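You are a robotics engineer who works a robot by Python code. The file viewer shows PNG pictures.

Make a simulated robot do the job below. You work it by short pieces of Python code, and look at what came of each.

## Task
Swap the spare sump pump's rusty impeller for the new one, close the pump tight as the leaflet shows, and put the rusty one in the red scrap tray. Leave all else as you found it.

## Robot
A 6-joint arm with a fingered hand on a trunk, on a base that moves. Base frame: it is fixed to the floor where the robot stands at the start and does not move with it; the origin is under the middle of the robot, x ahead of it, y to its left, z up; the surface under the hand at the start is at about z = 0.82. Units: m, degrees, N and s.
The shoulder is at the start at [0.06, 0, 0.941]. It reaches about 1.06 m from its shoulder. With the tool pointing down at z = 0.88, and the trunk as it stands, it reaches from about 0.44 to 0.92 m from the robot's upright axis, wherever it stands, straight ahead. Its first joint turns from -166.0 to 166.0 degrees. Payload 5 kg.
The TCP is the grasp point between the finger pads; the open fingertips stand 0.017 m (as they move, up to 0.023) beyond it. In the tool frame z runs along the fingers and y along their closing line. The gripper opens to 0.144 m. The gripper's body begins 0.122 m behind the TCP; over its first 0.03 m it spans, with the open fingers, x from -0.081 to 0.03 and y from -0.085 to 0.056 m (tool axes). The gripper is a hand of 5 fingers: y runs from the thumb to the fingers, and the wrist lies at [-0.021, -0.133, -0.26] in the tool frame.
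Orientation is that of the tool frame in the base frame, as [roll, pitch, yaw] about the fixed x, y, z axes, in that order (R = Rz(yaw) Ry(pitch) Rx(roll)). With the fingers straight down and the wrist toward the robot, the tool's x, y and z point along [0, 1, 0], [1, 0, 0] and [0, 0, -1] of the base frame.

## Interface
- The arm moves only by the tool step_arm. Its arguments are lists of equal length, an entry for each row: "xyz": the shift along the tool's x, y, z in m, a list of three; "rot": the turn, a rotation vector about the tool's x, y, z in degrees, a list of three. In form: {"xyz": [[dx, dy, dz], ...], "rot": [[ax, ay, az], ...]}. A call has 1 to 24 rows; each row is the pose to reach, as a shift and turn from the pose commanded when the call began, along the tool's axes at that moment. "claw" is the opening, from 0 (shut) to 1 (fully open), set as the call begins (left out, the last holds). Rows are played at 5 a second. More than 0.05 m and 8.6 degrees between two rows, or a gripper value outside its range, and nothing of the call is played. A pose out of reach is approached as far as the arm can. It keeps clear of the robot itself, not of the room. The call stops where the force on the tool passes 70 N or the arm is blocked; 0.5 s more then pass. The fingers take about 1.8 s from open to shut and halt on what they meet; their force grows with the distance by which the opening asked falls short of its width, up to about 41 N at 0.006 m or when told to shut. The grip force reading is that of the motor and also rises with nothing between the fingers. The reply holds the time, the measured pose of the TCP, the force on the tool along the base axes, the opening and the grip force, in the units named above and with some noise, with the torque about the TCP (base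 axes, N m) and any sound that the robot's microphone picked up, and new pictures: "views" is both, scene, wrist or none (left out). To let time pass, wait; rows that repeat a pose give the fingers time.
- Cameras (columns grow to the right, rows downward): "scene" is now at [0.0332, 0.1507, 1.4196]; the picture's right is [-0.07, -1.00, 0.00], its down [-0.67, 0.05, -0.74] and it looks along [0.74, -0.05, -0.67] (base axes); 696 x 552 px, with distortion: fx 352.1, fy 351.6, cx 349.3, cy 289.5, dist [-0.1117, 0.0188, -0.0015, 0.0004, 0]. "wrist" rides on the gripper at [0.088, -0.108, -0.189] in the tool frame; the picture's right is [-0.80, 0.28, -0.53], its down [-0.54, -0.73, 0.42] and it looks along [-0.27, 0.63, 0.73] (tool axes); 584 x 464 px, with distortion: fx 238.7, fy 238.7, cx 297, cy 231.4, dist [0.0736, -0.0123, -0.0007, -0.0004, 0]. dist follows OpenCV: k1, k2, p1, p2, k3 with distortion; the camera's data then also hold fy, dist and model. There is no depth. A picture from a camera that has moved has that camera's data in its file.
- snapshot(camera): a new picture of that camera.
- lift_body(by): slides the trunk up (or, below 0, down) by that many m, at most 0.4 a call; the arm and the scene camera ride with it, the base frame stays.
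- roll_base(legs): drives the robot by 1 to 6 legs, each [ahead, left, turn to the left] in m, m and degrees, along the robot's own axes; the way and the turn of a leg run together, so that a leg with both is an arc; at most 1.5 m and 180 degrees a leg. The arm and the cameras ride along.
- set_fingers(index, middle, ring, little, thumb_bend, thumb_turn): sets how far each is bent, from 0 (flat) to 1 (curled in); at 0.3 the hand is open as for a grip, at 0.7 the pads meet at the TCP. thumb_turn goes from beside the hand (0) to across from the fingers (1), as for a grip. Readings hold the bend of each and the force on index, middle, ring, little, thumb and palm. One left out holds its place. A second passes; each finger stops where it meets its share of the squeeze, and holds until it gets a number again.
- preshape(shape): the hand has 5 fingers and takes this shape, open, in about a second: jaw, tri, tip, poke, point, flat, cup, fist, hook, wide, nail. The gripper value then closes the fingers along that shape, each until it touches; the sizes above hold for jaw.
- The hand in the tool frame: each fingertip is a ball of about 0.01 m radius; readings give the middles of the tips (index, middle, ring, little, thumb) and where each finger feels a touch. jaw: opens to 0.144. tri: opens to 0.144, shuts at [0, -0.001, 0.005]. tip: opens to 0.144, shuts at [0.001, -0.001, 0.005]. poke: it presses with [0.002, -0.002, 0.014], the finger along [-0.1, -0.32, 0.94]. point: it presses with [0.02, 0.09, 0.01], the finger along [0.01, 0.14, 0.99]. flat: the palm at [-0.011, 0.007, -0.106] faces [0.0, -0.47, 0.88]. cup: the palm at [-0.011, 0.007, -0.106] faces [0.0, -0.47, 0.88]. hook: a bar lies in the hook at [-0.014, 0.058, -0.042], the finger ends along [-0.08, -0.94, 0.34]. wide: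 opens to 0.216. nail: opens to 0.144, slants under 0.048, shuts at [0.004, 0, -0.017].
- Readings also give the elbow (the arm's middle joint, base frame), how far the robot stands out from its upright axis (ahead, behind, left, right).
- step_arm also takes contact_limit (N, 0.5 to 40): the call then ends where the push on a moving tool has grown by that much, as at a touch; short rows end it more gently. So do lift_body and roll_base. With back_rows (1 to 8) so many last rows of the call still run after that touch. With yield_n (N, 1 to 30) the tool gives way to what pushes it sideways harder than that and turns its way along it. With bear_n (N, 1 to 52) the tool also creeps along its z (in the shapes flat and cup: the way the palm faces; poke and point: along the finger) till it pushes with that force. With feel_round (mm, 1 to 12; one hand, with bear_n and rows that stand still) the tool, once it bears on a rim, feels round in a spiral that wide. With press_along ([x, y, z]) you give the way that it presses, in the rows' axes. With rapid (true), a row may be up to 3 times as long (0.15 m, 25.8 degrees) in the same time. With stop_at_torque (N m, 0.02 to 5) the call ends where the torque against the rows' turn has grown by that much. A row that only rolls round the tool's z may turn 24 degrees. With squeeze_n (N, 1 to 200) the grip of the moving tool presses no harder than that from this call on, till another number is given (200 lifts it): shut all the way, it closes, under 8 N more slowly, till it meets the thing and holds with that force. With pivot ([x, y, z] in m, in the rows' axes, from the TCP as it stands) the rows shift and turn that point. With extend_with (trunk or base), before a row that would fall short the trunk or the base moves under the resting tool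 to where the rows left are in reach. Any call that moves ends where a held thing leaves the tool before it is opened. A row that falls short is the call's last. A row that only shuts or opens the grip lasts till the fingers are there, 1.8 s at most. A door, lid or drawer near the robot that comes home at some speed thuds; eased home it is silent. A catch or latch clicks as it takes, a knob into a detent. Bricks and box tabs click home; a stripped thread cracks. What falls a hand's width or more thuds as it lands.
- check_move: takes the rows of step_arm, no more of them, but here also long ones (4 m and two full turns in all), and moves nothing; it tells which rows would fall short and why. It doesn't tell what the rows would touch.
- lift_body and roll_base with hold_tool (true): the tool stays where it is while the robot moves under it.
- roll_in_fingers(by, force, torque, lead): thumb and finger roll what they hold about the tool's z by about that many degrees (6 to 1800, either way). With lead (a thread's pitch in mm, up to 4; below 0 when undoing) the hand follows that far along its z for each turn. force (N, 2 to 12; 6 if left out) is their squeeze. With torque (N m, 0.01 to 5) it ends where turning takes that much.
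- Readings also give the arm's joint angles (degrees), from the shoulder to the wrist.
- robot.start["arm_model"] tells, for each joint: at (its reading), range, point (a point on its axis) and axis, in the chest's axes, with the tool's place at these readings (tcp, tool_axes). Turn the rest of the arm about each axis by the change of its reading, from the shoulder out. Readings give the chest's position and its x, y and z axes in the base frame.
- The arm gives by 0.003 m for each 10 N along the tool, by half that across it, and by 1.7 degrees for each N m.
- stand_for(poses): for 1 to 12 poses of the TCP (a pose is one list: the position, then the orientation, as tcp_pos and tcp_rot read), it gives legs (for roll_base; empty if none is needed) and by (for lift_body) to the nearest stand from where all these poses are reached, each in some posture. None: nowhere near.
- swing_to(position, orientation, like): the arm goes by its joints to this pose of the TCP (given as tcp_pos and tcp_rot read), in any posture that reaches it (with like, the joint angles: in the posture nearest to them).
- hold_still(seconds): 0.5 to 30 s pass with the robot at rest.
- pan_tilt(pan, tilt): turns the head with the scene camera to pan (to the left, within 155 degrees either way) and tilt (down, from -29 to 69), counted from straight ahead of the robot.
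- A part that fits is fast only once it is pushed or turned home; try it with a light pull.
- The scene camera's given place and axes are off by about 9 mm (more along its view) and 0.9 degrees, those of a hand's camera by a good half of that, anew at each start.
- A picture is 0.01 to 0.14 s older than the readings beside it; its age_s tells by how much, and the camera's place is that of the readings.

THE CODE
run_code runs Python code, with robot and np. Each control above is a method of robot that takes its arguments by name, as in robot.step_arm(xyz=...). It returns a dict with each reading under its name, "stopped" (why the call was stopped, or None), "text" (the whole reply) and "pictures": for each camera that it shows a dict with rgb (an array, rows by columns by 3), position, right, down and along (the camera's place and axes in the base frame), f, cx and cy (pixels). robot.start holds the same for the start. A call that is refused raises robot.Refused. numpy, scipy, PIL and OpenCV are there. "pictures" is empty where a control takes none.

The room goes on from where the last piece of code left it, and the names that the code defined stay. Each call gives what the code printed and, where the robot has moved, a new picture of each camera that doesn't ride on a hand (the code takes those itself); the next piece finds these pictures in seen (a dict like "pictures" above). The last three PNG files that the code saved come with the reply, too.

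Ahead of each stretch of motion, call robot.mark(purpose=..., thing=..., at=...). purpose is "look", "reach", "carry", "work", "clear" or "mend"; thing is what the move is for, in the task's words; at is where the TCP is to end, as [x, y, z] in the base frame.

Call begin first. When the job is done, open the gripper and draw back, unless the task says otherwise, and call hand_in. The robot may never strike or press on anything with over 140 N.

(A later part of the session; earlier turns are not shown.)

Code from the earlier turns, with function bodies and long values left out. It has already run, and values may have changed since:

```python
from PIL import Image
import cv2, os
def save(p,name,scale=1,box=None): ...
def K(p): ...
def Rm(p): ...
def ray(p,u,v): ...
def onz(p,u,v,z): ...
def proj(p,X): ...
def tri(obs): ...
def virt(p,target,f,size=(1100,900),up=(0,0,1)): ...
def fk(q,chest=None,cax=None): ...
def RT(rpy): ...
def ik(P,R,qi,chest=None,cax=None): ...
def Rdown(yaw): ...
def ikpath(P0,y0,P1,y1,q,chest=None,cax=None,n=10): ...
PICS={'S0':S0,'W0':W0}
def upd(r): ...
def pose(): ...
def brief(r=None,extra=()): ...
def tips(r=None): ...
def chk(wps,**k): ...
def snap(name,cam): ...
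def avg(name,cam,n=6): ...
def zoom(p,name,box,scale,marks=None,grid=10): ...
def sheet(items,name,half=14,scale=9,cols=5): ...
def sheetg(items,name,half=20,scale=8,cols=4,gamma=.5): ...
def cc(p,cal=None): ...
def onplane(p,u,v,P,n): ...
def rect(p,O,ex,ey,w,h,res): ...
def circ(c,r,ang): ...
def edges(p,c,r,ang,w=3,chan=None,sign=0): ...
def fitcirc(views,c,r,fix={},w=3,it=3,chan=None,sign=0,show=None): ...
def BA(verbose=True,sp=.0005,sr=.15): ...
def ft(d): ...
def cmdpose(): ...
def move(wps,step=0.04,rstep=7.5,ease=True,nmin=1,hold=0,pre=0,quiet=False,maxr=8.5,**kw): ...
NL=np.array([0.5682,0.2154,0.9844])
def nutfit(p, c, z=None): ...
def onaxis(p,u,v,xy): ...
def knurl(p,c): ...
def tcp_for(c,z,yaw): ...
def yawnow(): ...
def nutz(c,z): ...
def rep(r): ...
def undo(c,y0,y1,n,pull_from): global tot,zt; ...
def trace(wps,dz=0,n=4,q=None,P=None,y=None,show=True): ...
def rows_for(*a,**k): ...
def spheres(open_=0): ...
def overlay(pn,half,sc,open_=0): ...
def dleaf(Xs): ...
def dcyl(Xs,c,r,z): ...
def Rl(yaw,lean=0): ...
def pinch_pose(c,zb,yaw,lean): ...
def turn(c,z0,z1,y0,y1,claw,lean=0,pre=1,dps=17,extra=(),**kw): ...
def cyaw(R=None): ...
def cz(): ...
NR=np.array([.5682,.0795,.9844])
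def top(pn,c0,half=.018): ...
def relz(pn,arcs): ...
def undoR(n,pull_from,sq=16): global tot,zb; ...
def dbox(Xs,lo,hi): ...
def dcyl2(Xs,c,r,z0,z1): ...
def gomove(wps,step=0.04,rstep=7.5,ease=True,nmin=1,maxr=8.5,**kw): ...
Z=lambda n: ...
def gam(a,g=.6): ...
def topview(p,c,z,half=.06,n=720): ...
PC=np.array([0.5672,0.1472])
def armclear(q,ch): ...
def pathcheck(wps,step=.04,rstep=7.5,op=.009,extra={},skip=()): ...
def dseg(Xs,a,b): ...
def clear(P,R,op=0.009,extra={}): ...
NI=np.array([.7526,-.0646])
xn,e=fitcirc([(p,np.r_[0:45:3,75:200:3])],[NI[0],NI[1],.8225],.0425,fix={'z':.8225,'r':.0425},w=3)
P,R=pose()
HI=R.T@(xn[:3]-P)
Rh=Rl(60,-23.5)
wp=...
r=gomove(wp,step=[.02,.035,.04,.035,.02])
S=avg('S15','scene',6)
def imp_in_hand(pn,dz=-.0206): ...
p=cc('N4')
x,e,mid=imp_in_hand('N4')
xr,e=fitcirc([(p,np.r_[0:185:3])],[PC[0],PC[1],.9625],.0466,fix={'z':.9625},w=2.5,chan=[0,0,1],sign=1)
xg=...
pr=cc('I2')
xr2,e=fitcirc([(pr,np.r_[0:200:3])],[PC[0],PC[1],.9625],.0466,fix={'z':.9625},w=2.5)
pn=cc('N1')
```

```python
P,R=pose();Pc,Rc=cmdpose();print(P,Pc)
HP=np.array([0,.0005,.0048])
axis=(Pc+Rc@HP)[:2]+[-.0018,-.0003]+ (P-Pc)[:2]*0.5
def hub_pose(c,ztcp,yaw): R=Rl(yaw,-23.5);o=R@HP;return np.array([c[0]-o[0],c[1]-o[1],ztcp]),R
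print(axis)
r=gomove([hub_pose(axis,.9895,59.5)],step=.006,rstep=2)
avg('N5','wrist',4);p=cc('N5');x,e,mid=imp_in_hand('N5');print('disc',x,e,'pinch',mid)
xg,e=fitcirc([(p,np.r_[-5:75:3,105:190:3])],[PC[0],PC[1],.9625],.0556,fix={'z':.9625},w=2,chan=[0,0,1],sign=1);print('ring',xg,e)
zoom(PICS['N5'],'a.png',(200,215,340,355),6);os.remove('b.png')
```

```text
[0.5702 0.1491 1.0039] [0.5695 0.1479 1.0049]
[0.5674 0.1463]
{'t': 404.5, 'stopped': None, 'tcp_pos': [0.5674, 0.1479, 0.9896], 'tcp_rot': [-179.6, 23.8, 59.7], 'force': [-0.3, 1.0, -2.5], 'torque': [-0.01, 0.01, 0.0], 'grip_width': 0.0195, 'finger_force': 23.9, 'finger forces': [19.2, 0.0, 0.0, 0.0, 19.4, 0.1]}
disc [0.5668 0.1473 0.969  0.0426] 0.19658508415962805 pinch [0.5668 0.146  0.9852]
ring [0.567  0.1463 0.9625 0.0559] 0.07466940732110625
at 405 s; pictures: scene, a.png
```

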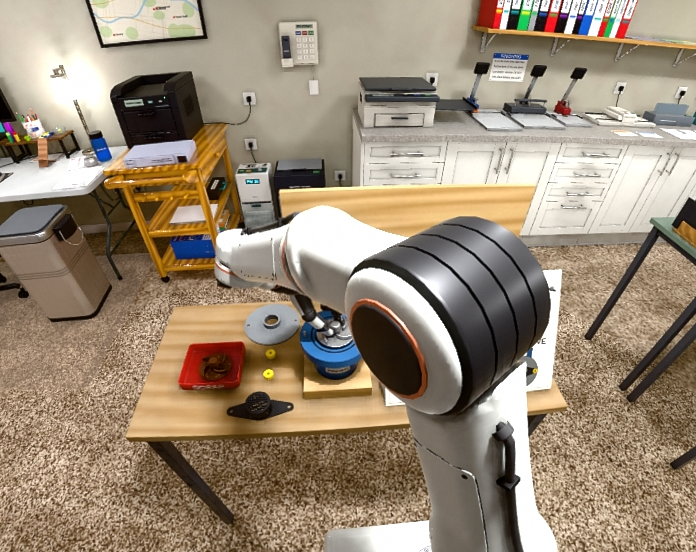

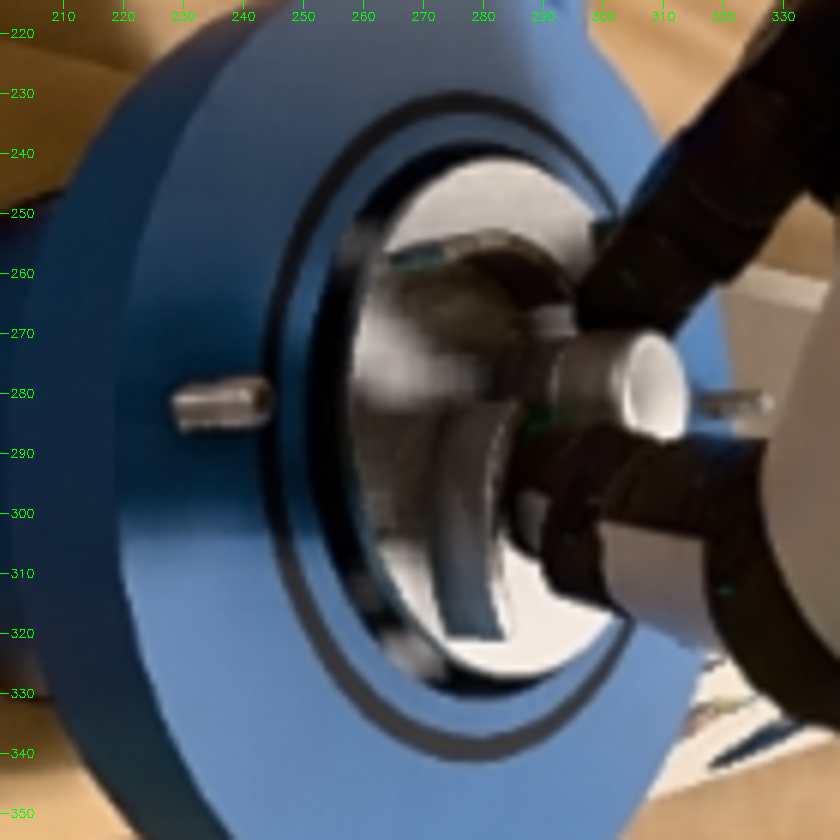

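```python
robot.mark(purpose='work',thing='new impeller: seat it on the shaft',at=[0.568,0.148,0.970])
r=gomove([hub_pose(axis+[.0001,-.0003],.965,59.5)],step=.003,ease=False,contact_limit=6);print(r['text'])
avg('N6','wrist',4);zoom(PICS['N6'],'a.png',(200,215,340,355),6)
```

```text
{'t': 406.9, 'stopped': "stopped in row 9: the force on the tool changed by as much as was asked; the commanded pose now lies on the row's line, as far along as the tool got", 'tcp_pos': [0.5668, 0.15, 0.9713], 'tcp_rot': [-179.8, 23.7, 59.6], 'force': [-0.9, 2.2, -0.7], 'torque': [0.01, 0.04, 0.02], 'grip_width': 0.0191, 'finger_force': 24.2, 'finger forces': [18.8, 0.0, 0.0, 0.0, 21.3, 0.1]}
t: 406.9
tcp_pos: [0.5668, 0.15, 0.9713]
tcp_rot: [-179.8, 23.7, 59.6]
force: [-0.9, 2.2, -0.7]
torque: [0.01, 0.04, 0.02]
grip_width: 0.0191
finger_force: 24.2
shape: tip
bend: [0.66, 1.0, 1.0, 1.0, 0.65, 1.0]
finger forces: [18.8, 0.0, 0.0, 0.0, 21.3, 0.1]
fingertips: [[0.0011, 0.0177, 0.0052], [-0.011, -0.0033, -0.0832], [-0.0358, -0.0058, -0.0932], [-0.0522, -0.0071, -0.1005], [0.0001, -0.0189, 0.0035]]
touch: [[-0.0005, 0.0113, 0.0061], -, -, -, [0.0001, -0.0097, 0.0055]]
joint angles: [-33.5, 19.9, 0.0, 103.1, -69.9, 80.1, 56.1]
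elbow: [0.1894, 0.0889, 1.408]
joints allow a turn about the tool's z of: [80.0, -170.0]
trunk travel left (down, up): [-0.5, 0.09]
robot x, y, heading: [0.0013, -0.0003, 0.0]
stands out: [0.653, 0.319, 0.372, 0.319]
chest position: [0.0005, 0.0022, 1.0906]
chest axes: [[1.0, 0.0, -0.0008], [0.0, 1.0, -0.0013], [0.0008, 0.0013, 1.0]]
head pan, tilt: [-4.1, 42.1]
stopped in row 9: the force on the tool changed by as much as was asked; the commanded pose now lies on the row's line, as far along as the tool got
at 407 s; pictures: scene, a.png
```

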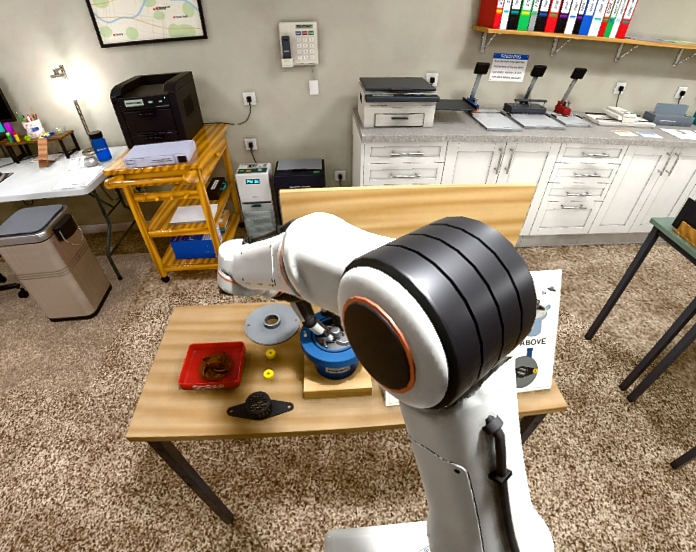

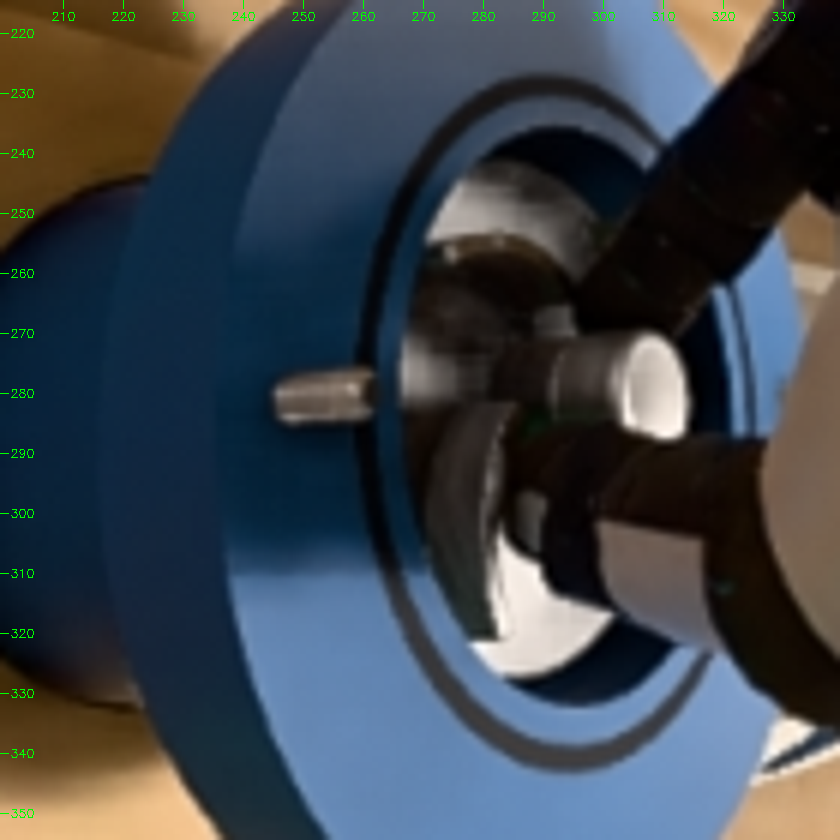

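```python
Pc,Rc=cmdpose();dn=(Rc.T@[0,0,-1]).tolist();sh=(Rc.T@[-.0003,.0012,0]).tolist()
r=upd(robot.step_arm(xyz=[sh]*7,rot=[[0,0,0]]*7,bear_n=11,press_along=dn,views='none'));print(r['text'])
avg('N7','wrist',4);p=cc('N7')
xg,e=fitcirc([(p,np.r_[-10:75:3,105:195:3])],[PC[0],PC[1],.9625],.0556,fix={'z':.9625},w=2.5,chan=[0,0,1],sign=1);print('ring',xg,e)
xh,e=fitcirc([(p,np.r_[-90:130:6])],[xg[0],xg[1],.974],.0095,fix={'x':xg[0],'y':xg[1]},w=2,chan=[1,1,1],sign=-1);print('hub',xh,e)
zoom(PICS['N7'],'a.png',(220,215,340,355),7,proj(p,circ(xh[:3],xh[3],np.arange(0,360,20.))))
```

```text
t: 408.5
tcp_pos: [0.5698, 0.1495, 0.971]
tcp_rot: [179.9, 23.7, 59.3]
force: [-2.3, -0.6, 9.1]
mean force: [-1.65, -0.55, 8.21]
torque: [-0.08, -0.01, -0.04]
grip_width: 0.0194
finger_force: 24.1
shape: tip
bend: [0.66, 1.0, 1.0, 1.0, 0.65, 1.0]
finger forces: [19.8, 0.0, 0.0, 0.1, 22.0, 0.1]
fingertips: [[0.0011, 0.0177, 0.0052], [-0.011, -0.0033, -0.0832], [-0.0358, -0.0058, -0.0932], [-0.0522, -0.0071, -0.1005], [-0.0001, -0.0172, 0.0039]]
touch: [[0.0002, 0.011, 0.0055], -, -, -, [-0.0015, -0.0104, 0.0052]]
joint angles: [-33.6, 20.1, 0.0, 103.0, -70.2, 80.1, 56.5]
elbow: [0.1934, 0.0852, 1.4113]
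joints allow a turn about the tool's z of: [80.0, -170.0]
trunk travel left (down, up): [-0.5, 0.09]
robot x, y, heading: [0.0013, -0.0003, 0.0]
stands out: [0.653, 0.319, 0.372, 0.319]
chest position: [0.0001, 0.0011, 1.092]
chest axes: [[1.0, 0.0, -0.0004], [0.0, 1.0, -0.001], [0.0004, 0.001, 1.0]]
head pan, tilt: [-4.1, 42.1]
ring [0.5657 0.1464 0.9625 0.0555] 0.08230446561368995
hub [0.5657 0.1464 0.9751 0.0098] 0.16699806037821902
at 409 s; pictures: scene, a.png
```

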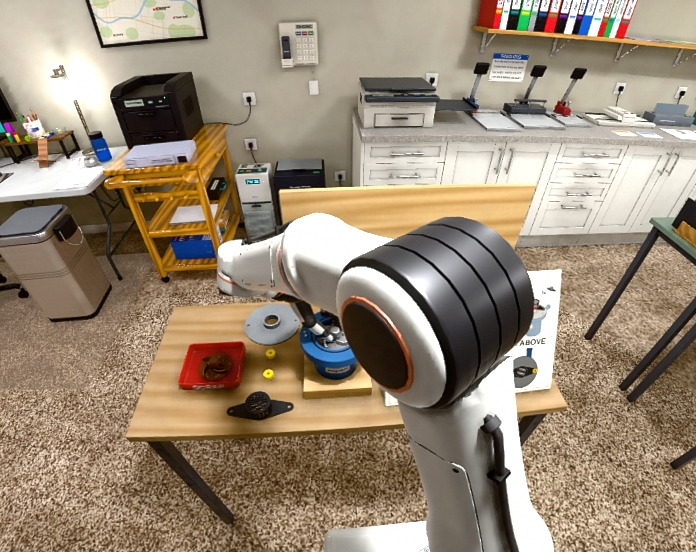

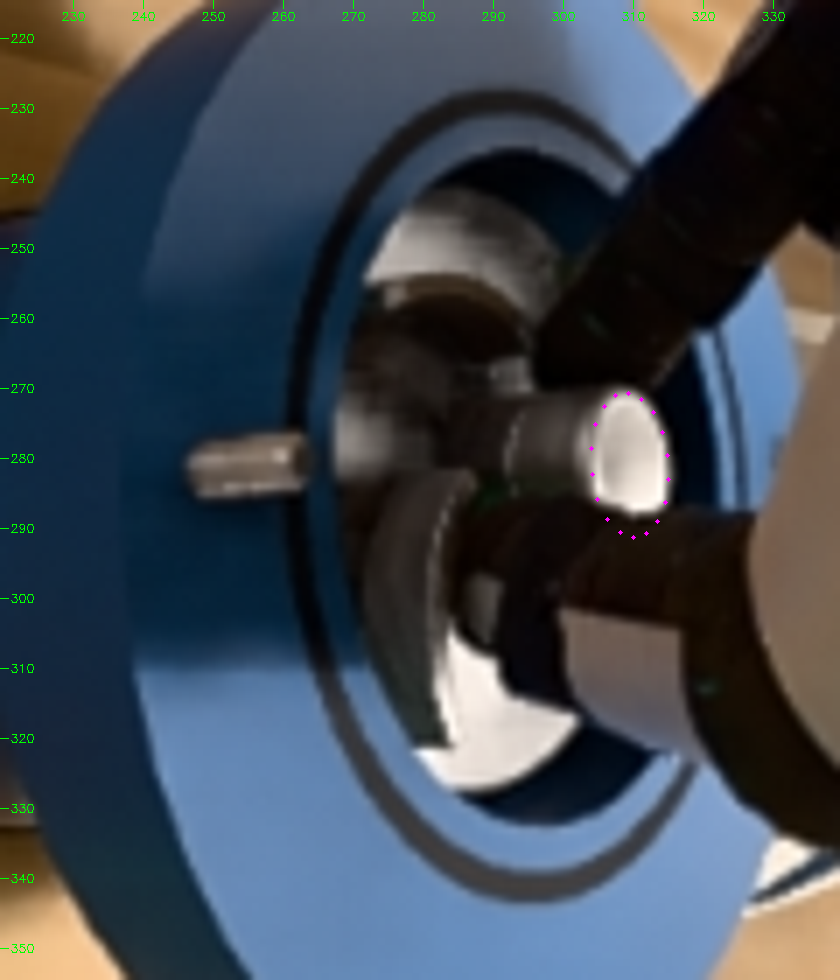

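```python
robot.mark(purpose='clear',thing='new impeller',at=[0.568,0.155,1.045])
P=pose()[0];Rh=Rl(59.5,-23.5)
r=gomove([([.5682,.1492,.9712],Rh)])
r=gomove([([.5682,.1492,.997],Rh),([.568,.155,1.045],Rl(90))],step=[.009,.03],pre=1,claw=0.2)
r=upd(robot.preshape(shape='tri'));brief(r)
avg('N8','wrist',5);p=cc('N8')
xr,e=fitcirc([(p,np.r_[-50:170:3])],[PC[0],PC[1],.9625],.047,fix={'z':.9625},w=3,chan=[0,0,1],sign=1);print('chamber rim',xr,e)
Image.fromarray(np.hstack([topview(p,xr,.9608),topview(cc('I0'),[.565,.1471],.9608)])).save('a.png')
```

```text
{'t': 409.1, 'stopped': None, 'tcp_pos': [0.568, 0.151, 0.9714], 'tcp_rot': [-179.7, 23.6, 59.5], 'force': [-1.8, 0.2, -2.2], 'torque': [0.01, -0.03, 0.0], 'grip_width': 0.0192, 'finger_force': 23.5, 'finger forces': [18.5, 0.1, 0.1, 0.0, 20.3, 0.0]}
{'t': 412.5, 'stopped': None, 'tcp_pos': [0.5678, 0.1556, 1.046], 'tcp_rot': [180.0, 0.2, 90.0], 'force': [-0.4, -0.4, -0.2], 'torque': [-0.03, 0.01, 0.01], 'grip_width': 0.0308, 'finger_force': 0.1, 'finger forces': [0.0, 0.0, 0.0, 0.0, 0.1, 0.1]}
{'t': 413.4, 'stopped': None, 'tcp_pos': [0.568, 0.1555, 1.0456], 'tcp_rot': [180.0, 0.1, 90.0], 'force': [0.2, -0.2, 0.1], 'torque': [-0.02, 0.0, 0.0], 'grip_width': 0.1349, 'finger_force': 0.0, 'finger forces': [0.0, 0.1, 0.0, 0.1, 0.0, 0.0]}
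chamber rim [0.5674 0.1476 0.9625 0.0466] 0.10937879316479787
at 414 s; pictures: scene, a.png
```

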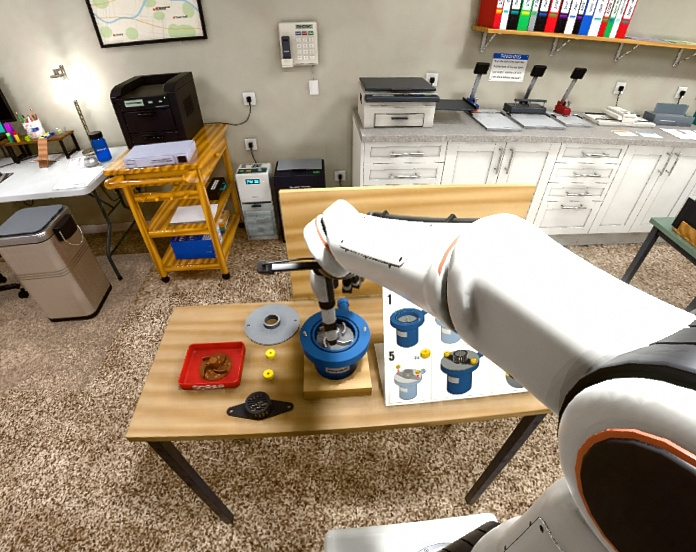

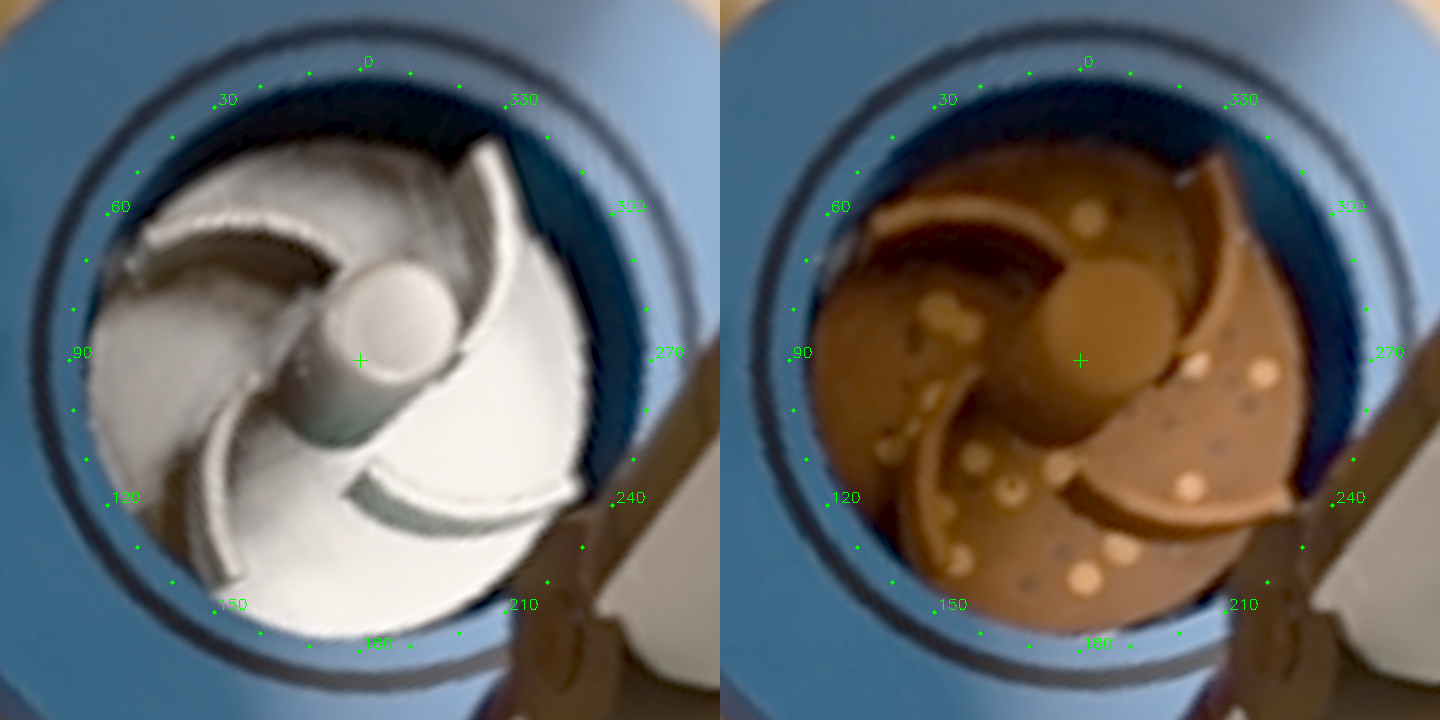

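```python
def holefit(p,c,r=.0037,dark=True,w=2.5):
    x,e=fitcirc([(p,np.r_[0:360:15])],c,r,fix={'z':c[2],'r':r},w=w,chan=[1,1,1],sign=1 if dark else -1);return x[:3]
def cover_fit(pn,c,z,arcs=np.r_[-20:200:3]):
    p=cc(pn);x,e=fitcirc([(p,np.r_[0:360:6])],[c[0],c[1],z+.014],.0195,fix={'z':z+.014,'r':.0195},w=3);return x,e
p=cc('C5');x,e=fitcirc([(p,np.r_[-60:-45:3,-15:220:3])],[.742,.325,.8225],.0795,fix={'z':.8225},w=3);print(x,e)
h=onz(p,217.5,273.5,.8225);print(h,np.degrees(np.arctan2(*(h-x[:3])[1::-1])))
robot.mark(purpose='reach',thing='cover',at=[0.745,0.325,0.84])
CV=x[:2].copy()
r=gomove([([.64,.225,1.04],90),([.732,.312,.97],90),([CV[0]+.002,CV[1],.865],90)],step=[.04,.04,.03],claw=0.42)
avg('C6','wrist',4);p=cc('C6')
x,e=fitcirc([(p,np.r_[0:215:3])],[CV[0],CV[1],.8225],.0795,fix={'z':.8225},w=3,show='a.png');print(x,e,r['grip_width'])
```

```text
[0.7408 0.326  0.8225 0.0795] 0.0974357579029065
[0.7364 0.3939 0.8225] 93.71633789901153
{'t': 416.2, 'stopped': None, 'tcp_pos': [0.7421, 0.3253, 0.8652], 'tcp_rot': [180.0, 0.1, 90.0], 'force': [0.4, -0.3, -0.1], 'torque': [-0.01, 0.0, -0.01], 'grip_width': 0.0592, 'finger_force': 0.0, 'finger forces': [0.1, 0.0, 0.0, 0.0, 0.1, 0.0]}
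[0.7427 0.3239 0.8225 0.0799] 0.07104706061851601 0.0592
at 416 s; pictures: scene, a.png
```

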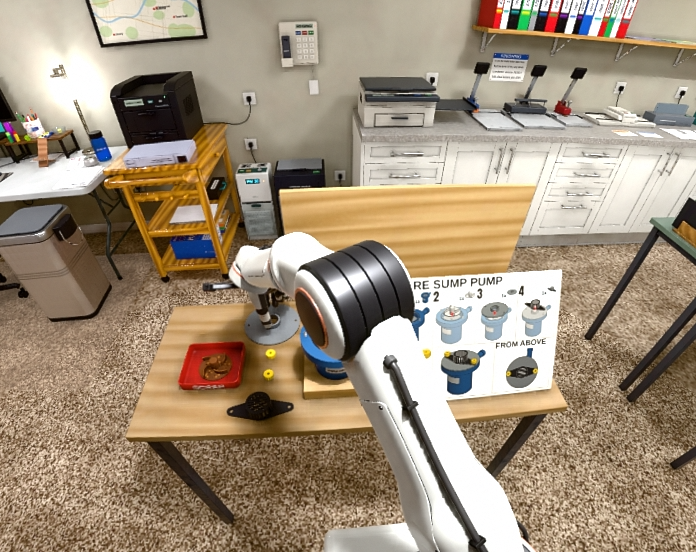

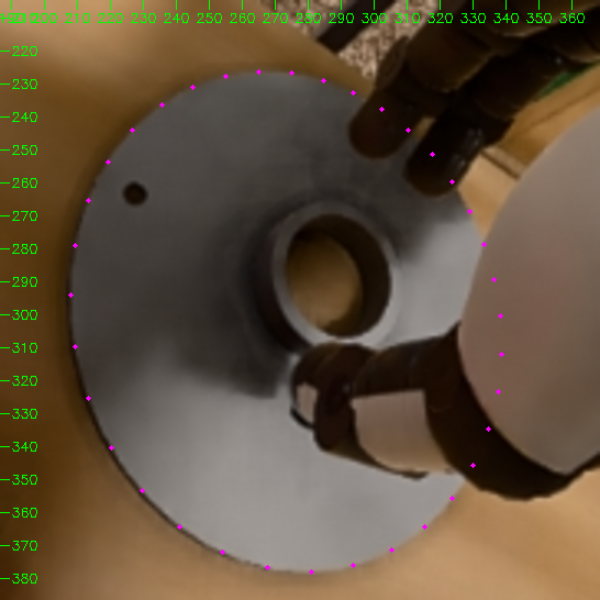

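```python
r=gomove([([.7442,.325,.847],90),([.7442,.325,.835],90)],step=[.006,.003],ease=False,contact_limit=3,claw=0.395);print(r.get('touch'))
r=upd(robot.step_arm(**Z(9),bear_n=2,claw=0.0,squeeze_n=26));brief(r,('touch','fingertips','mean force'))
avg('C7','wrist',4)
Image.fromarray(np.hstack([zoom(PICS[n],None,(200,210,380,390),4) for n in ('C4','C7')])).save('a.png')
```

```text
{'t': 418.1, 'stopped': "stopped in row 7: the force on the tool changed by as much as was asked; the commanded pose now lies on the row's line, as far along as the tool got", 'tcp_pos': [0.7448, 0.3258, 0.8421], 'tcp_rot': [-179.9, 0.1, 90.0], 'force': [-0.1, -0.3, 1.3], 'torque': [-0.03, 0.07, -0.01], 'grip_width': 0.0569, 'finger_force': 0.1, 'finger forces': [0.0, 0.0, 0.1, 0.0, 1.3, 0.0]}
[None, None, None, None, [0.0048, -0.0436, 0.0177]]
{'t': 421.6, 'stopped': None, 'tcp_pos': [0.7448, 0.3258, 0.842], 'tcp_rot': [-179.9, 0.1, 89.9], 'force': [0.8, 0.0, 3.2], 'torque': [0.02, 0.1, -0.07], 'grip_width': 0.0375, 'finger_force': 26.4, 'finger forces': [11.7, 13.0, 0.1, 0.1, 24.4, 0.0], 'touch': [[0.0104, 0.0189, 0.0055], [-0.0114, 0.0196, 0.0055], None, None, [0.0002, -0.0266, 0.0047]], 'fingertips': [[0.0132, 0.0259, 0.0055], [-0.0118, 0.0265, 0.0056], [-0.035, -0.0064, -0.093], [-0.0521, -0.0073, -0.0998], [0.0001, -0.0345, 0.0043]], 'mean force': [1.01, -0.05, 2.22]}
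at 422 s; pictures: scene, a.png
```

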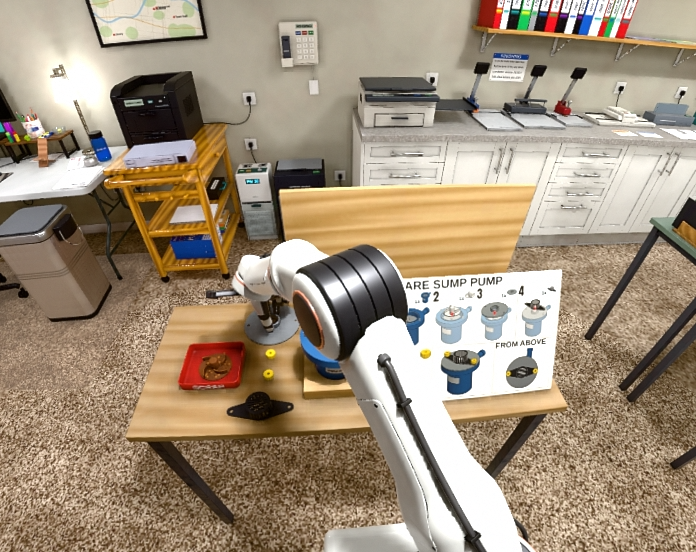

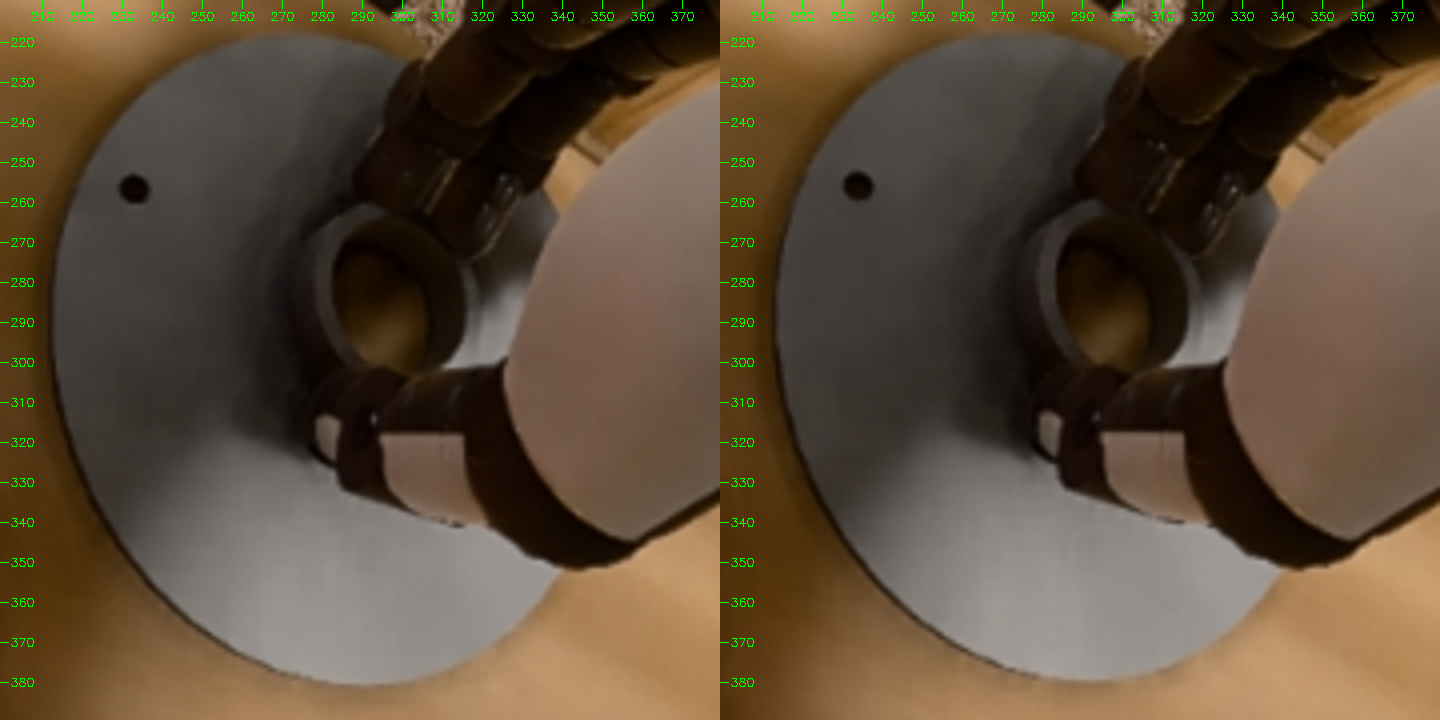

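```python
robot.mark(purpose='carry',thing='cover onto the pump',at=[0.570,0.147,0.985])
r=gomove([([.7442,.325,.856],90),([.742,.322,.95],89),([.70,.285,1.017],88),([.585,.16,1.02],86.5),([.5700,.1472,1.006],86.5)],step=[.006,.03,.035,.035,.015]);print(r.get('touch'))
avg('C8','wrist',5);S=avg('S16','scene',8)
zoom(PICS['C8'],'a.png',(195,210,375,390),5);zoom(S,'b.png',(290,295,378,375),11)
```

```text
{'t': 425.3, 'stopped': None, 'tcp_pos': [0.5691, 0.1473, 1.004], 'tcp_rot': [-179.9, 0.2, 86.5], 'force': [0.0, 0.4, -5.3], 'torque': [-0.02, -0.05, -0.02], 'grip_width': 0.0365, 'finger_force': 25.9, 'finger forces': [10.9, 13.1, 0.0, 0.0, 23.3, 0.1]}
[[0.01, 0.0193, 0.0056], [-0.0103, 0.0202, 0.006], None, None, [-0.0014, -0.0256, 0.0042]]
at 425 s; pictures: scene, a.png, b.png
```

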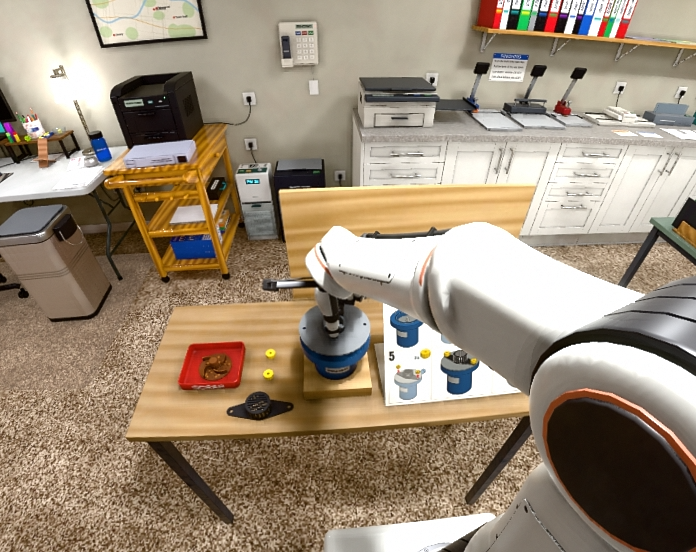

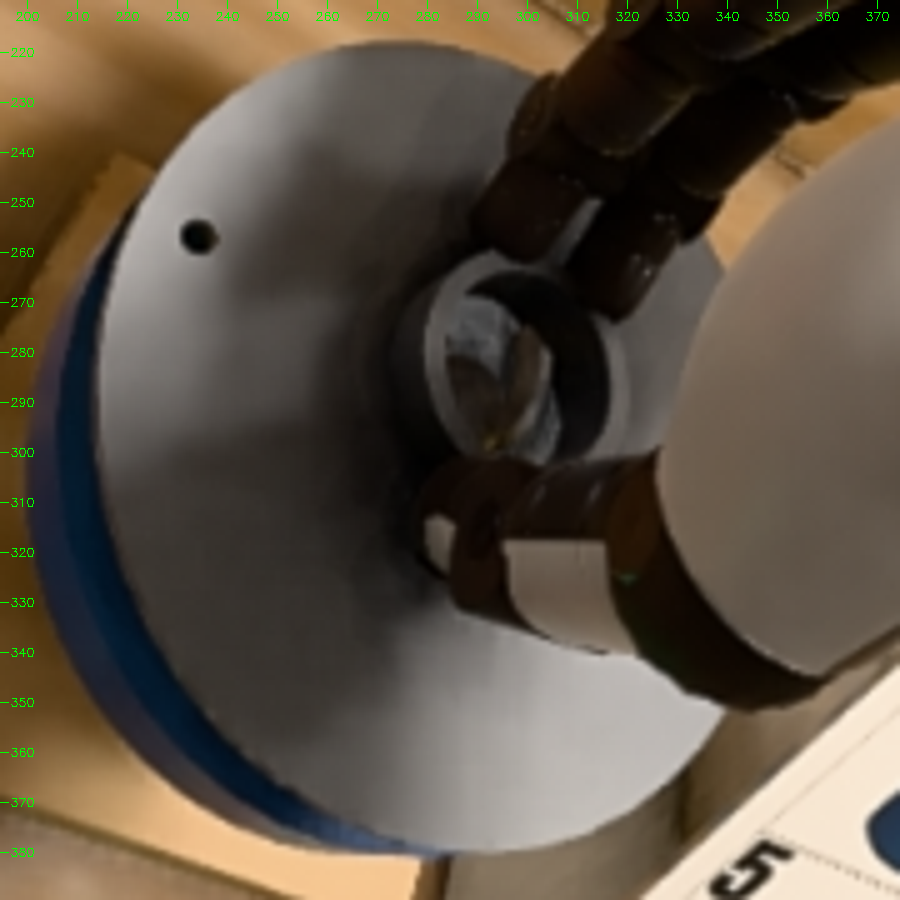

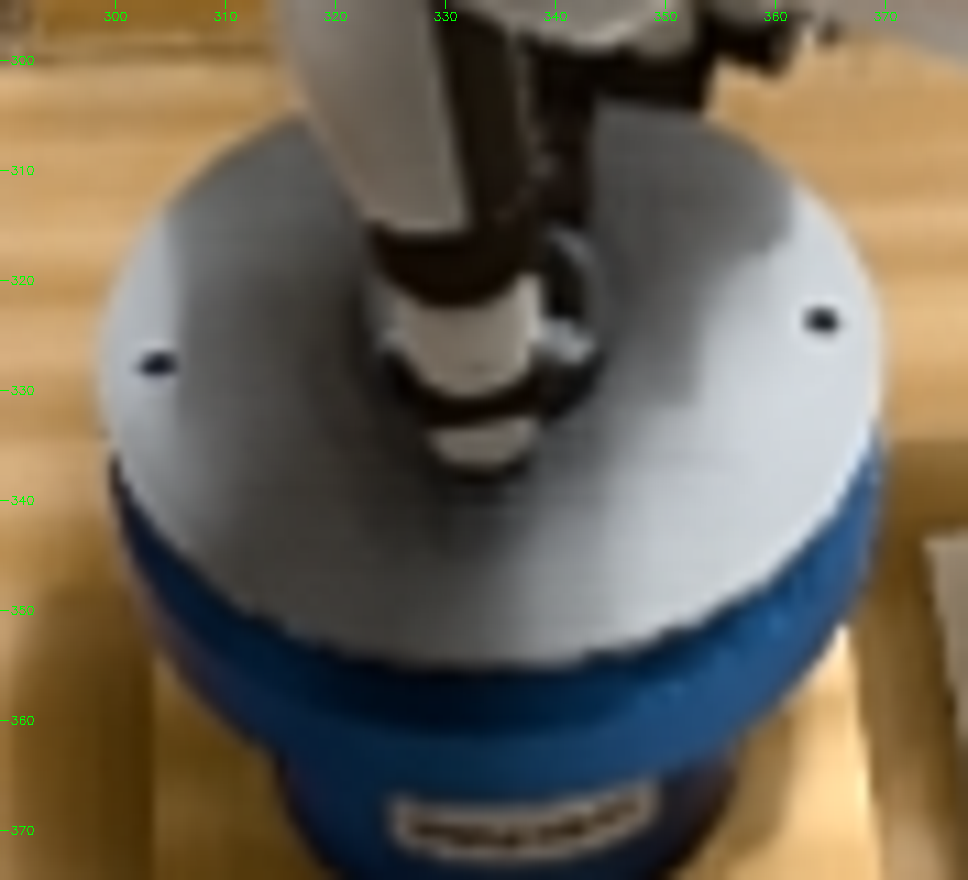

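```python
def blob(p,u,v,rad=2.2,sign=-1):
    im=p['rgb'].astype(float).sum(2)
    for _ in range(5):
        uu,vv=np.meshgrid(np.arange(int(u)-8,int(u)+9),np.arange(int(v)-8,int(v)+9));d=np.hypot(uu-u,vv-v);I=im[vv,uu]
        bg=np.median(I[(d>rad+.3)&(d<rad+1.8)]);w=np.clip(sign*(I-bg)-.05*bg,0,None)*np.clip(rad+.8-d,0,1)
        u,v=(w*uu).sum()/w.sum(),(w*vv).sum()/w.sum()
    return u,v
def ang(a,b): return np.degrees(np.arctan2(a[1]-b[1],a[0]-b[0]))
def cover_state(wn,sn):
    p=cc(wn);st=p['state'];zc=st['tcp_pos'][2]-.0183
    x,e=fitcirc([(p,np.r_[15:205:3])],[st['tcp_pos'][0]-.003,st['tcp_pos'][1],zc],.0798,fix={'z':zc},w=2.5,chan=[1,.5,-.3],sign=-1);
    h=holefit(p,onz(p,234,256.5,zc));print('wrist: cover',x,round(e,2),'hole',h,'angle',round(ang(h,x),2),np.linalg.norm(h[:2]-x[:2]).round(4))
    xo,e=fitcirc([(p,np.r_[75:175:2])],[PC[0],PC[1],.9625],.0798,fix={'z':.9625,'r':x[3]},w=2,chan=[0,0,1],sign=0);print('wrist: housing',xo,round(e,2))
    s=cc(sn);q=proj(s,[h,2*x[:3]-h]);hs=[onz(s,*blob(s,*k),zc) for k in q];print('scene: holes',hs,'mid',(hs[0]+hs[1])/2,'angle',round(ang(*hs),2))
cover_state('C8','S16')
s=cc('S8');x,e=fitcirc([(s,np.r_[30:330:3])],[PC[0],PC[1],.9665],.0798,fix={'z':.9665},w=2.5,chan=[1,0,0],sign=-1);print('scene, seated cover',x,e)
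s=cc('S16');x,e=fitcirc([(s,np.r_[30:320:3])],[PC[0],PC[1],.9857],.0798,fix={'z':.9857},w=2.5,chan=[1,0,0],sign=0);print('scene, held cover',x,e)
s=cc('S1');print('nuts by scene',ang(onz(s,296.7,275.9,.9844),onz(s,366.3,272.3,.9844)))
p=cc('C2');x,e=fitcirc([(p,np.r_[15:205:3])],[PC[0],PC[1],.9675],.0798,fix={'z':.9675},w=2.5,chan=[1,.5,-.3],sign=-1);print('wrist, seated',x,p['state']['tcp_pos'])
xo,e=fitcirc([(p,np.r_[75:175:2])],[PC[0],PC[1],.9625],.0798,fix={'z':.9625,'r':x[3]},w=2,chan=[0,0,1],sign=0);print(xo)
```

```text
wrist: cover [0.5661 0.1486 0.9857 0.0771] 0.19 hole [0.5683 0.2143 0.9857] angle 88.11 0.0656
wrist: housing [0.5662 0.1487 0.9625 0.0771] 0.21
scene: holes [array([0.5662, 0.2124, 0.9857]), array([0.5681, 0.0793, 0.9857])] mid [0.5672 0.1458 0.9857] angle 90.84
scene, seated cover [0.5656 0.147  0.9665 0.0802] 0.09939230296730751
scene, held cover [0.5657 0.1479 0.9857 0.0804] 0.20641969529454593
nuts by scene 90.20446610439002
wrist, seated [0.5653 0.1491 0.9675 0.0791] [0.5702, 0.1475, 0.9858]
[0.5674 0.1487 0.9625 0.0791]
at 425 s; pictures: none, as the robot has not moved
```

```python
def cover_w(wn,show=None,zc=None):
    p=cc(wn);st=p['state'];zc=zc or st['tcp_pos'][2]-.0183
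    x,e=fitcirc([(p,np.r_[10:62:2,75:170:2,185:212:2])],[st['tcp_pos'][0]-.003,st['tcp_pos'][1],zc],.0798,fix={'z':zc},w=1.8,chan=[1,0,0]);
    h=holefit(p,onz(p,234,256.5,zc));print(wn,'cover',x,round(e,2),'hole',h,'angle',round(ang(h,x),2),np.linalg.norm(h[:2]-x[:2]).round(4))
    if show: zoom(p,show,(195,210,375,390),6,np.vstack([proj(p,circ(x[:3],x[3],np.arange(0,360,6.))),proj(p,circ(h,.0037,np.arange(0,360,45.))),proj(p,circ([x[0],x[1],.9625],.0798,np.arange(60,190,6.)))]))
    return x,h
cover_w('C3');cover_w('C4');cover_w('C7');cover_w('C8','a.png');os.remove('b.png')
```

```text
C3 cover [0.5652 0.1495 0.9933 0.0787] 0.17 hole [0.5608 0.2162 0.9933] angle 93.75 0.0668
C4 cover [0.7416 0.325  0.8224 0.0798] 0.08 hole [0.7368 0.3929 0.8224] angle 94.09 0.0681
C7 cover [0.741  0.3269 0.8237 0.079 ] 0.08 hole [0.7364 0.3941 0.8237] angle 93.87 0.0673
C8 cover [0.5691 0.1456 0.9857 0.081 ] 0.18 hole [0.5683 0.2143 0.9857] angle 90.65 0.0687
at 425 s; pictures: a.png
```

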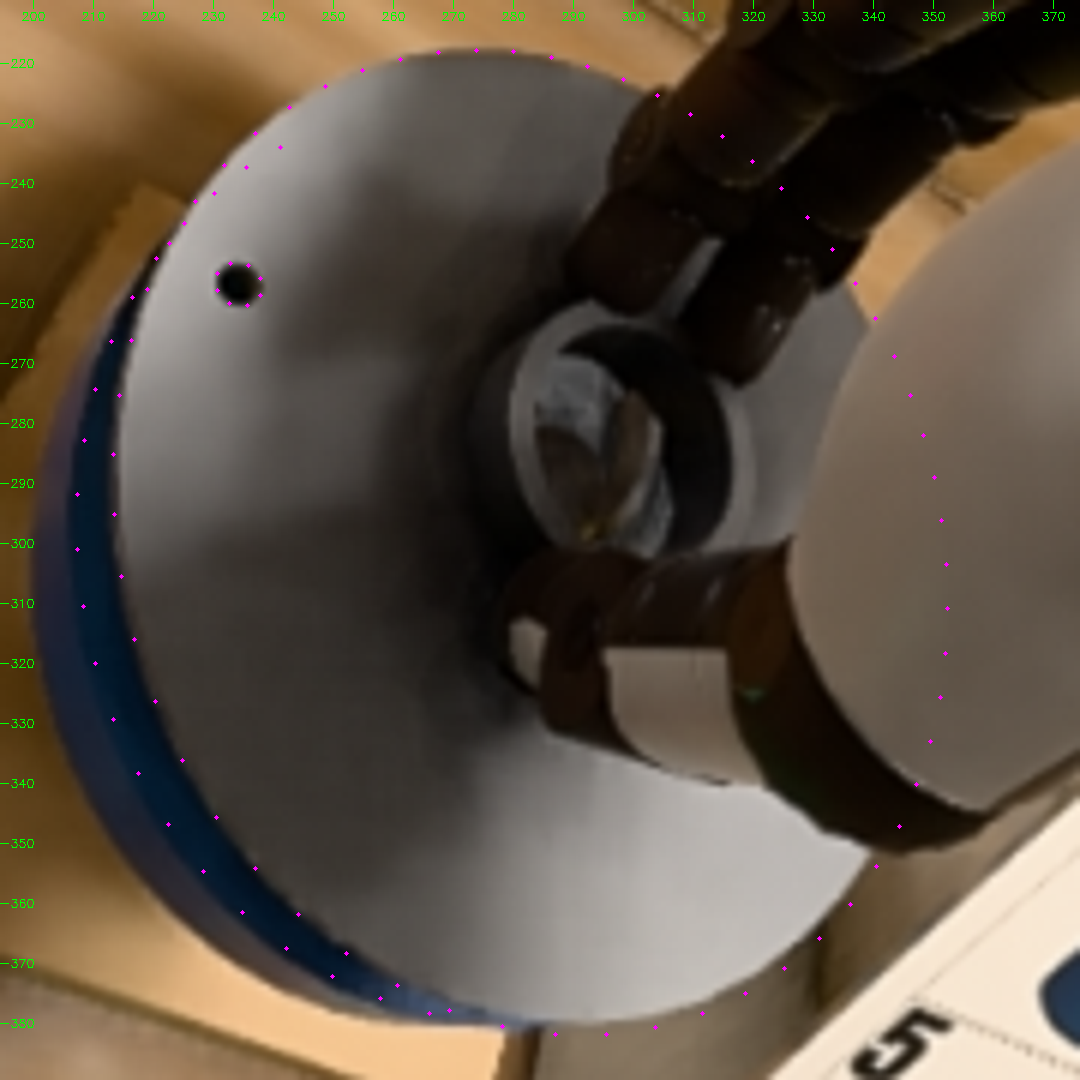

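```python
robot.mark(purpose='work',thing='cover: lower it over both studs',at=[0.570,0.147,0.985])
r=gomove([([.5698,.1470,1.001],85.7),([.5698,.1470,.981],85.7)],step=.003,rstep=1,ease=False,contact_limit=7);print(r.get('touch'),cmdpose()[0])
avg('C9','wrist',4);S=avg('S17','scene',6)
zoom(PICS['C9'],'a.png',(195,210,375,390),5);zoom(S,'b.png',(290,295,378,375),11)
```

```text
{'t': 427.0, 'stopped': "stopped in row 6: the force on the tool changed by as much as was asked; the commanded pose now lies on the row's line, as far along as the tool got", 'tcp_pos': [0.5697, 0.1483, 0.9948], 'tcp_rot': [-179.8, -0.2, 85.7], 'force': [0.1, -2.7, -2.7], 'torque': [0.06, -0.04, 0.02], 'grip_width': 0.0367, 'finger_force': 26.2, 'finger forces': [14.6, 12.7, 0.0, 0.0, 24.8, 0.1]}
[[0.0108, 0.0201, 0.0074], [-0.011, 0.0195, 0.0059], None, None, [-0.0004, -0.0265, 0.0043]] [0.5697 0.1471 0.995 ]
at 427 s; pictures: scene, a.png, b.png
```

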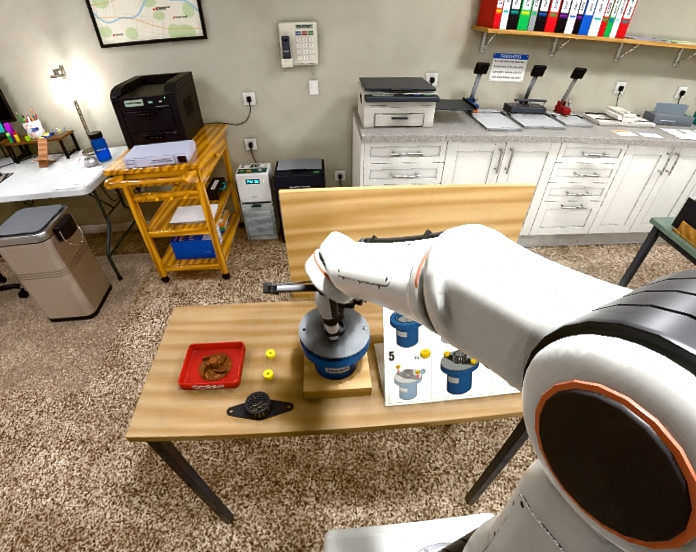

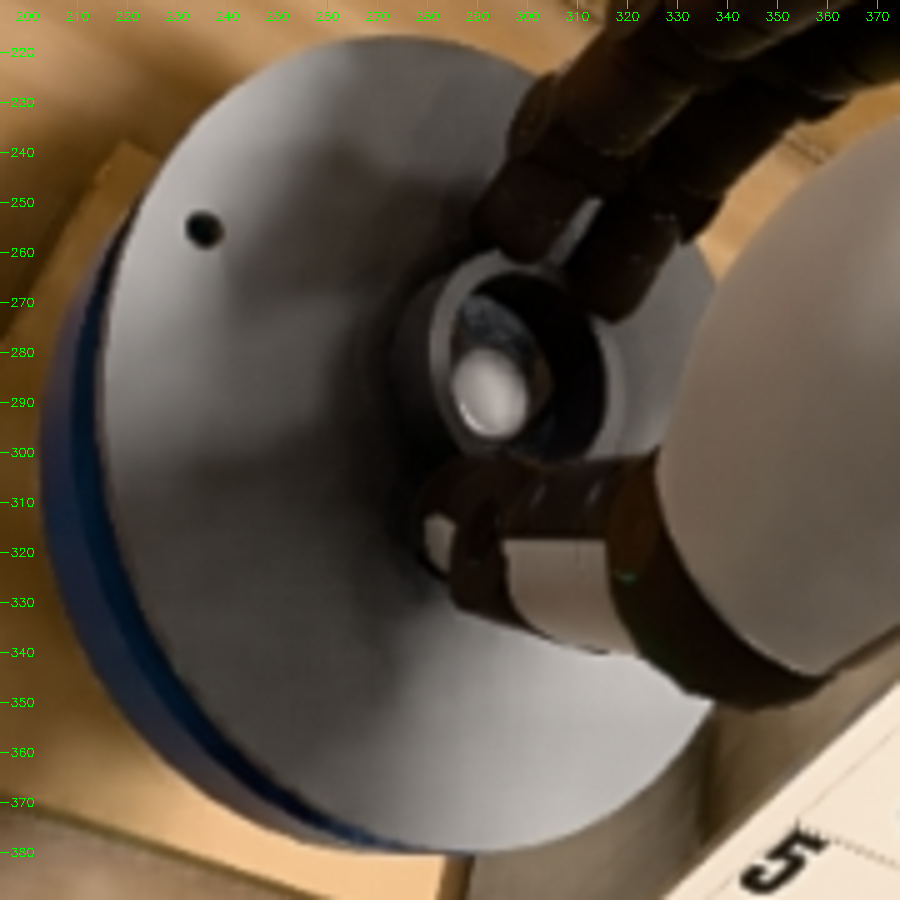

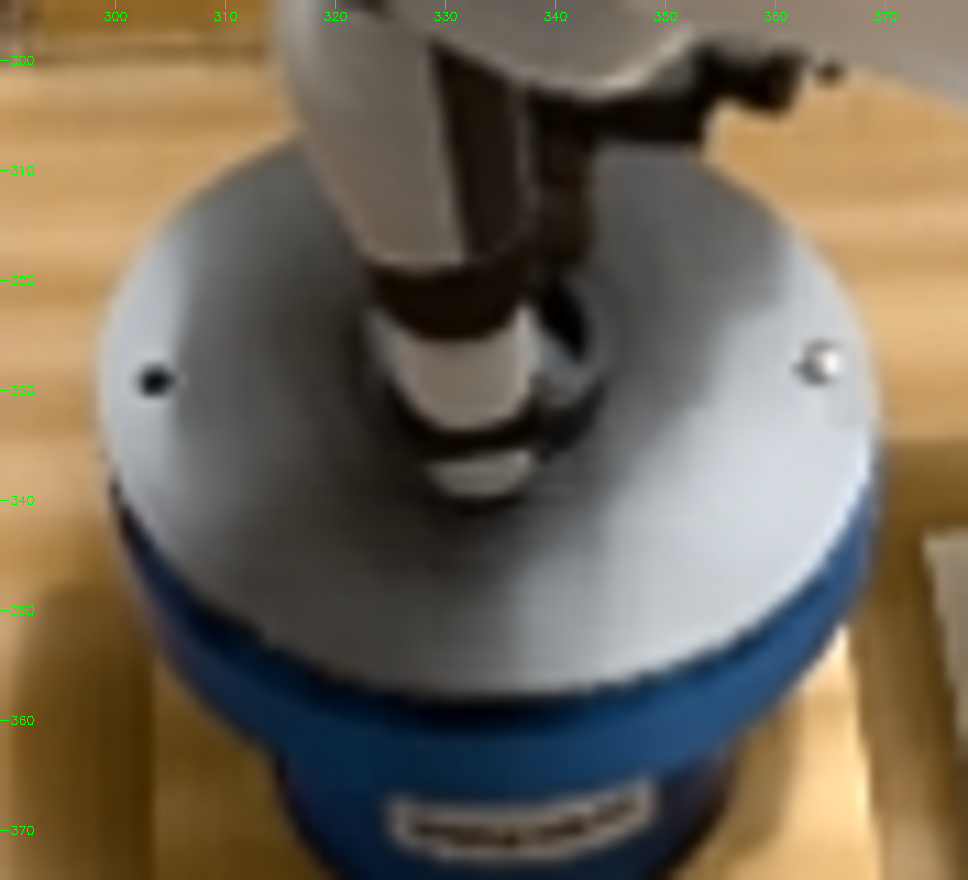

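```python
s=cc('S17');w=cc('C9')
hs=blob(s,303.6,329.1,1.6);hw=blob(w,235.3,255.5,3.6);print(hs,hw,tri([(s,*hs),(w,*hw)]))
print('scene on z .979',onz(s,*hs,.979),'wrist',onz(w,*hw,.979))
xo,e=fitcirc([(w,np.r_[80:178:2])],[PC[0],PC[1],.9625],.0798,fix={'z':.9625,'r':.0798},w=1.8,chan=[1,0,0]);print('housing by wrist',xo,e)
print(PICS['S17']['position'],PICS['S11']['position'],PICS['S8']['position'],PICS['S12']['position'])
t=[zoom(PICS[n],None,(294,320,316,344),18,proj(cc(n),[[NL[0],NL[1],z] for z in (.9625,.975,.979)])) for n in ('S8','S11','S17')]
t2=[zoom(PICS[n],None,(354,317,376,341),18,proj(cc(n),[[NR[0],NR[1],z] for z in (.9625,.975)])) for n in ('S8','S11','S17')]
Image.fromarray(np.vstack([np.hstack(t),np.hstack(t2)])).save('a.png')
q=dict(w);q['rgb']=gam(w['rgb'],.45);zoom(q,'b.png',(220,242,250,272),24,proj(w,[[NL[0],NL[1],z] for z in (.975,.979)]))
```

```text
(np.float64(303.8932084295608), np.float64(329.20404201521814)) (np.float64(235.452342022309), np.float64(255.65428500582922)) (array([0.567 , 0.2147, 0.98  ]), [array([ 0., -0.]), array([-0.,  0.])])
scene on z .979 [0.5679 0.2148 0.979 ] wrist [0.5676 0.2145 0.979 ]
housing by wrist [0.5667 0.1469 0.9625 0.0798] 0.06997693086408396
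[0.0341 0.1501 1.5695] [0.0337 0.1503 1.5695] [0.0337 0.1503 1.5695] [0.0339 0.1505 1.5695]
at 427 s; pictures: a.png, b.png
```

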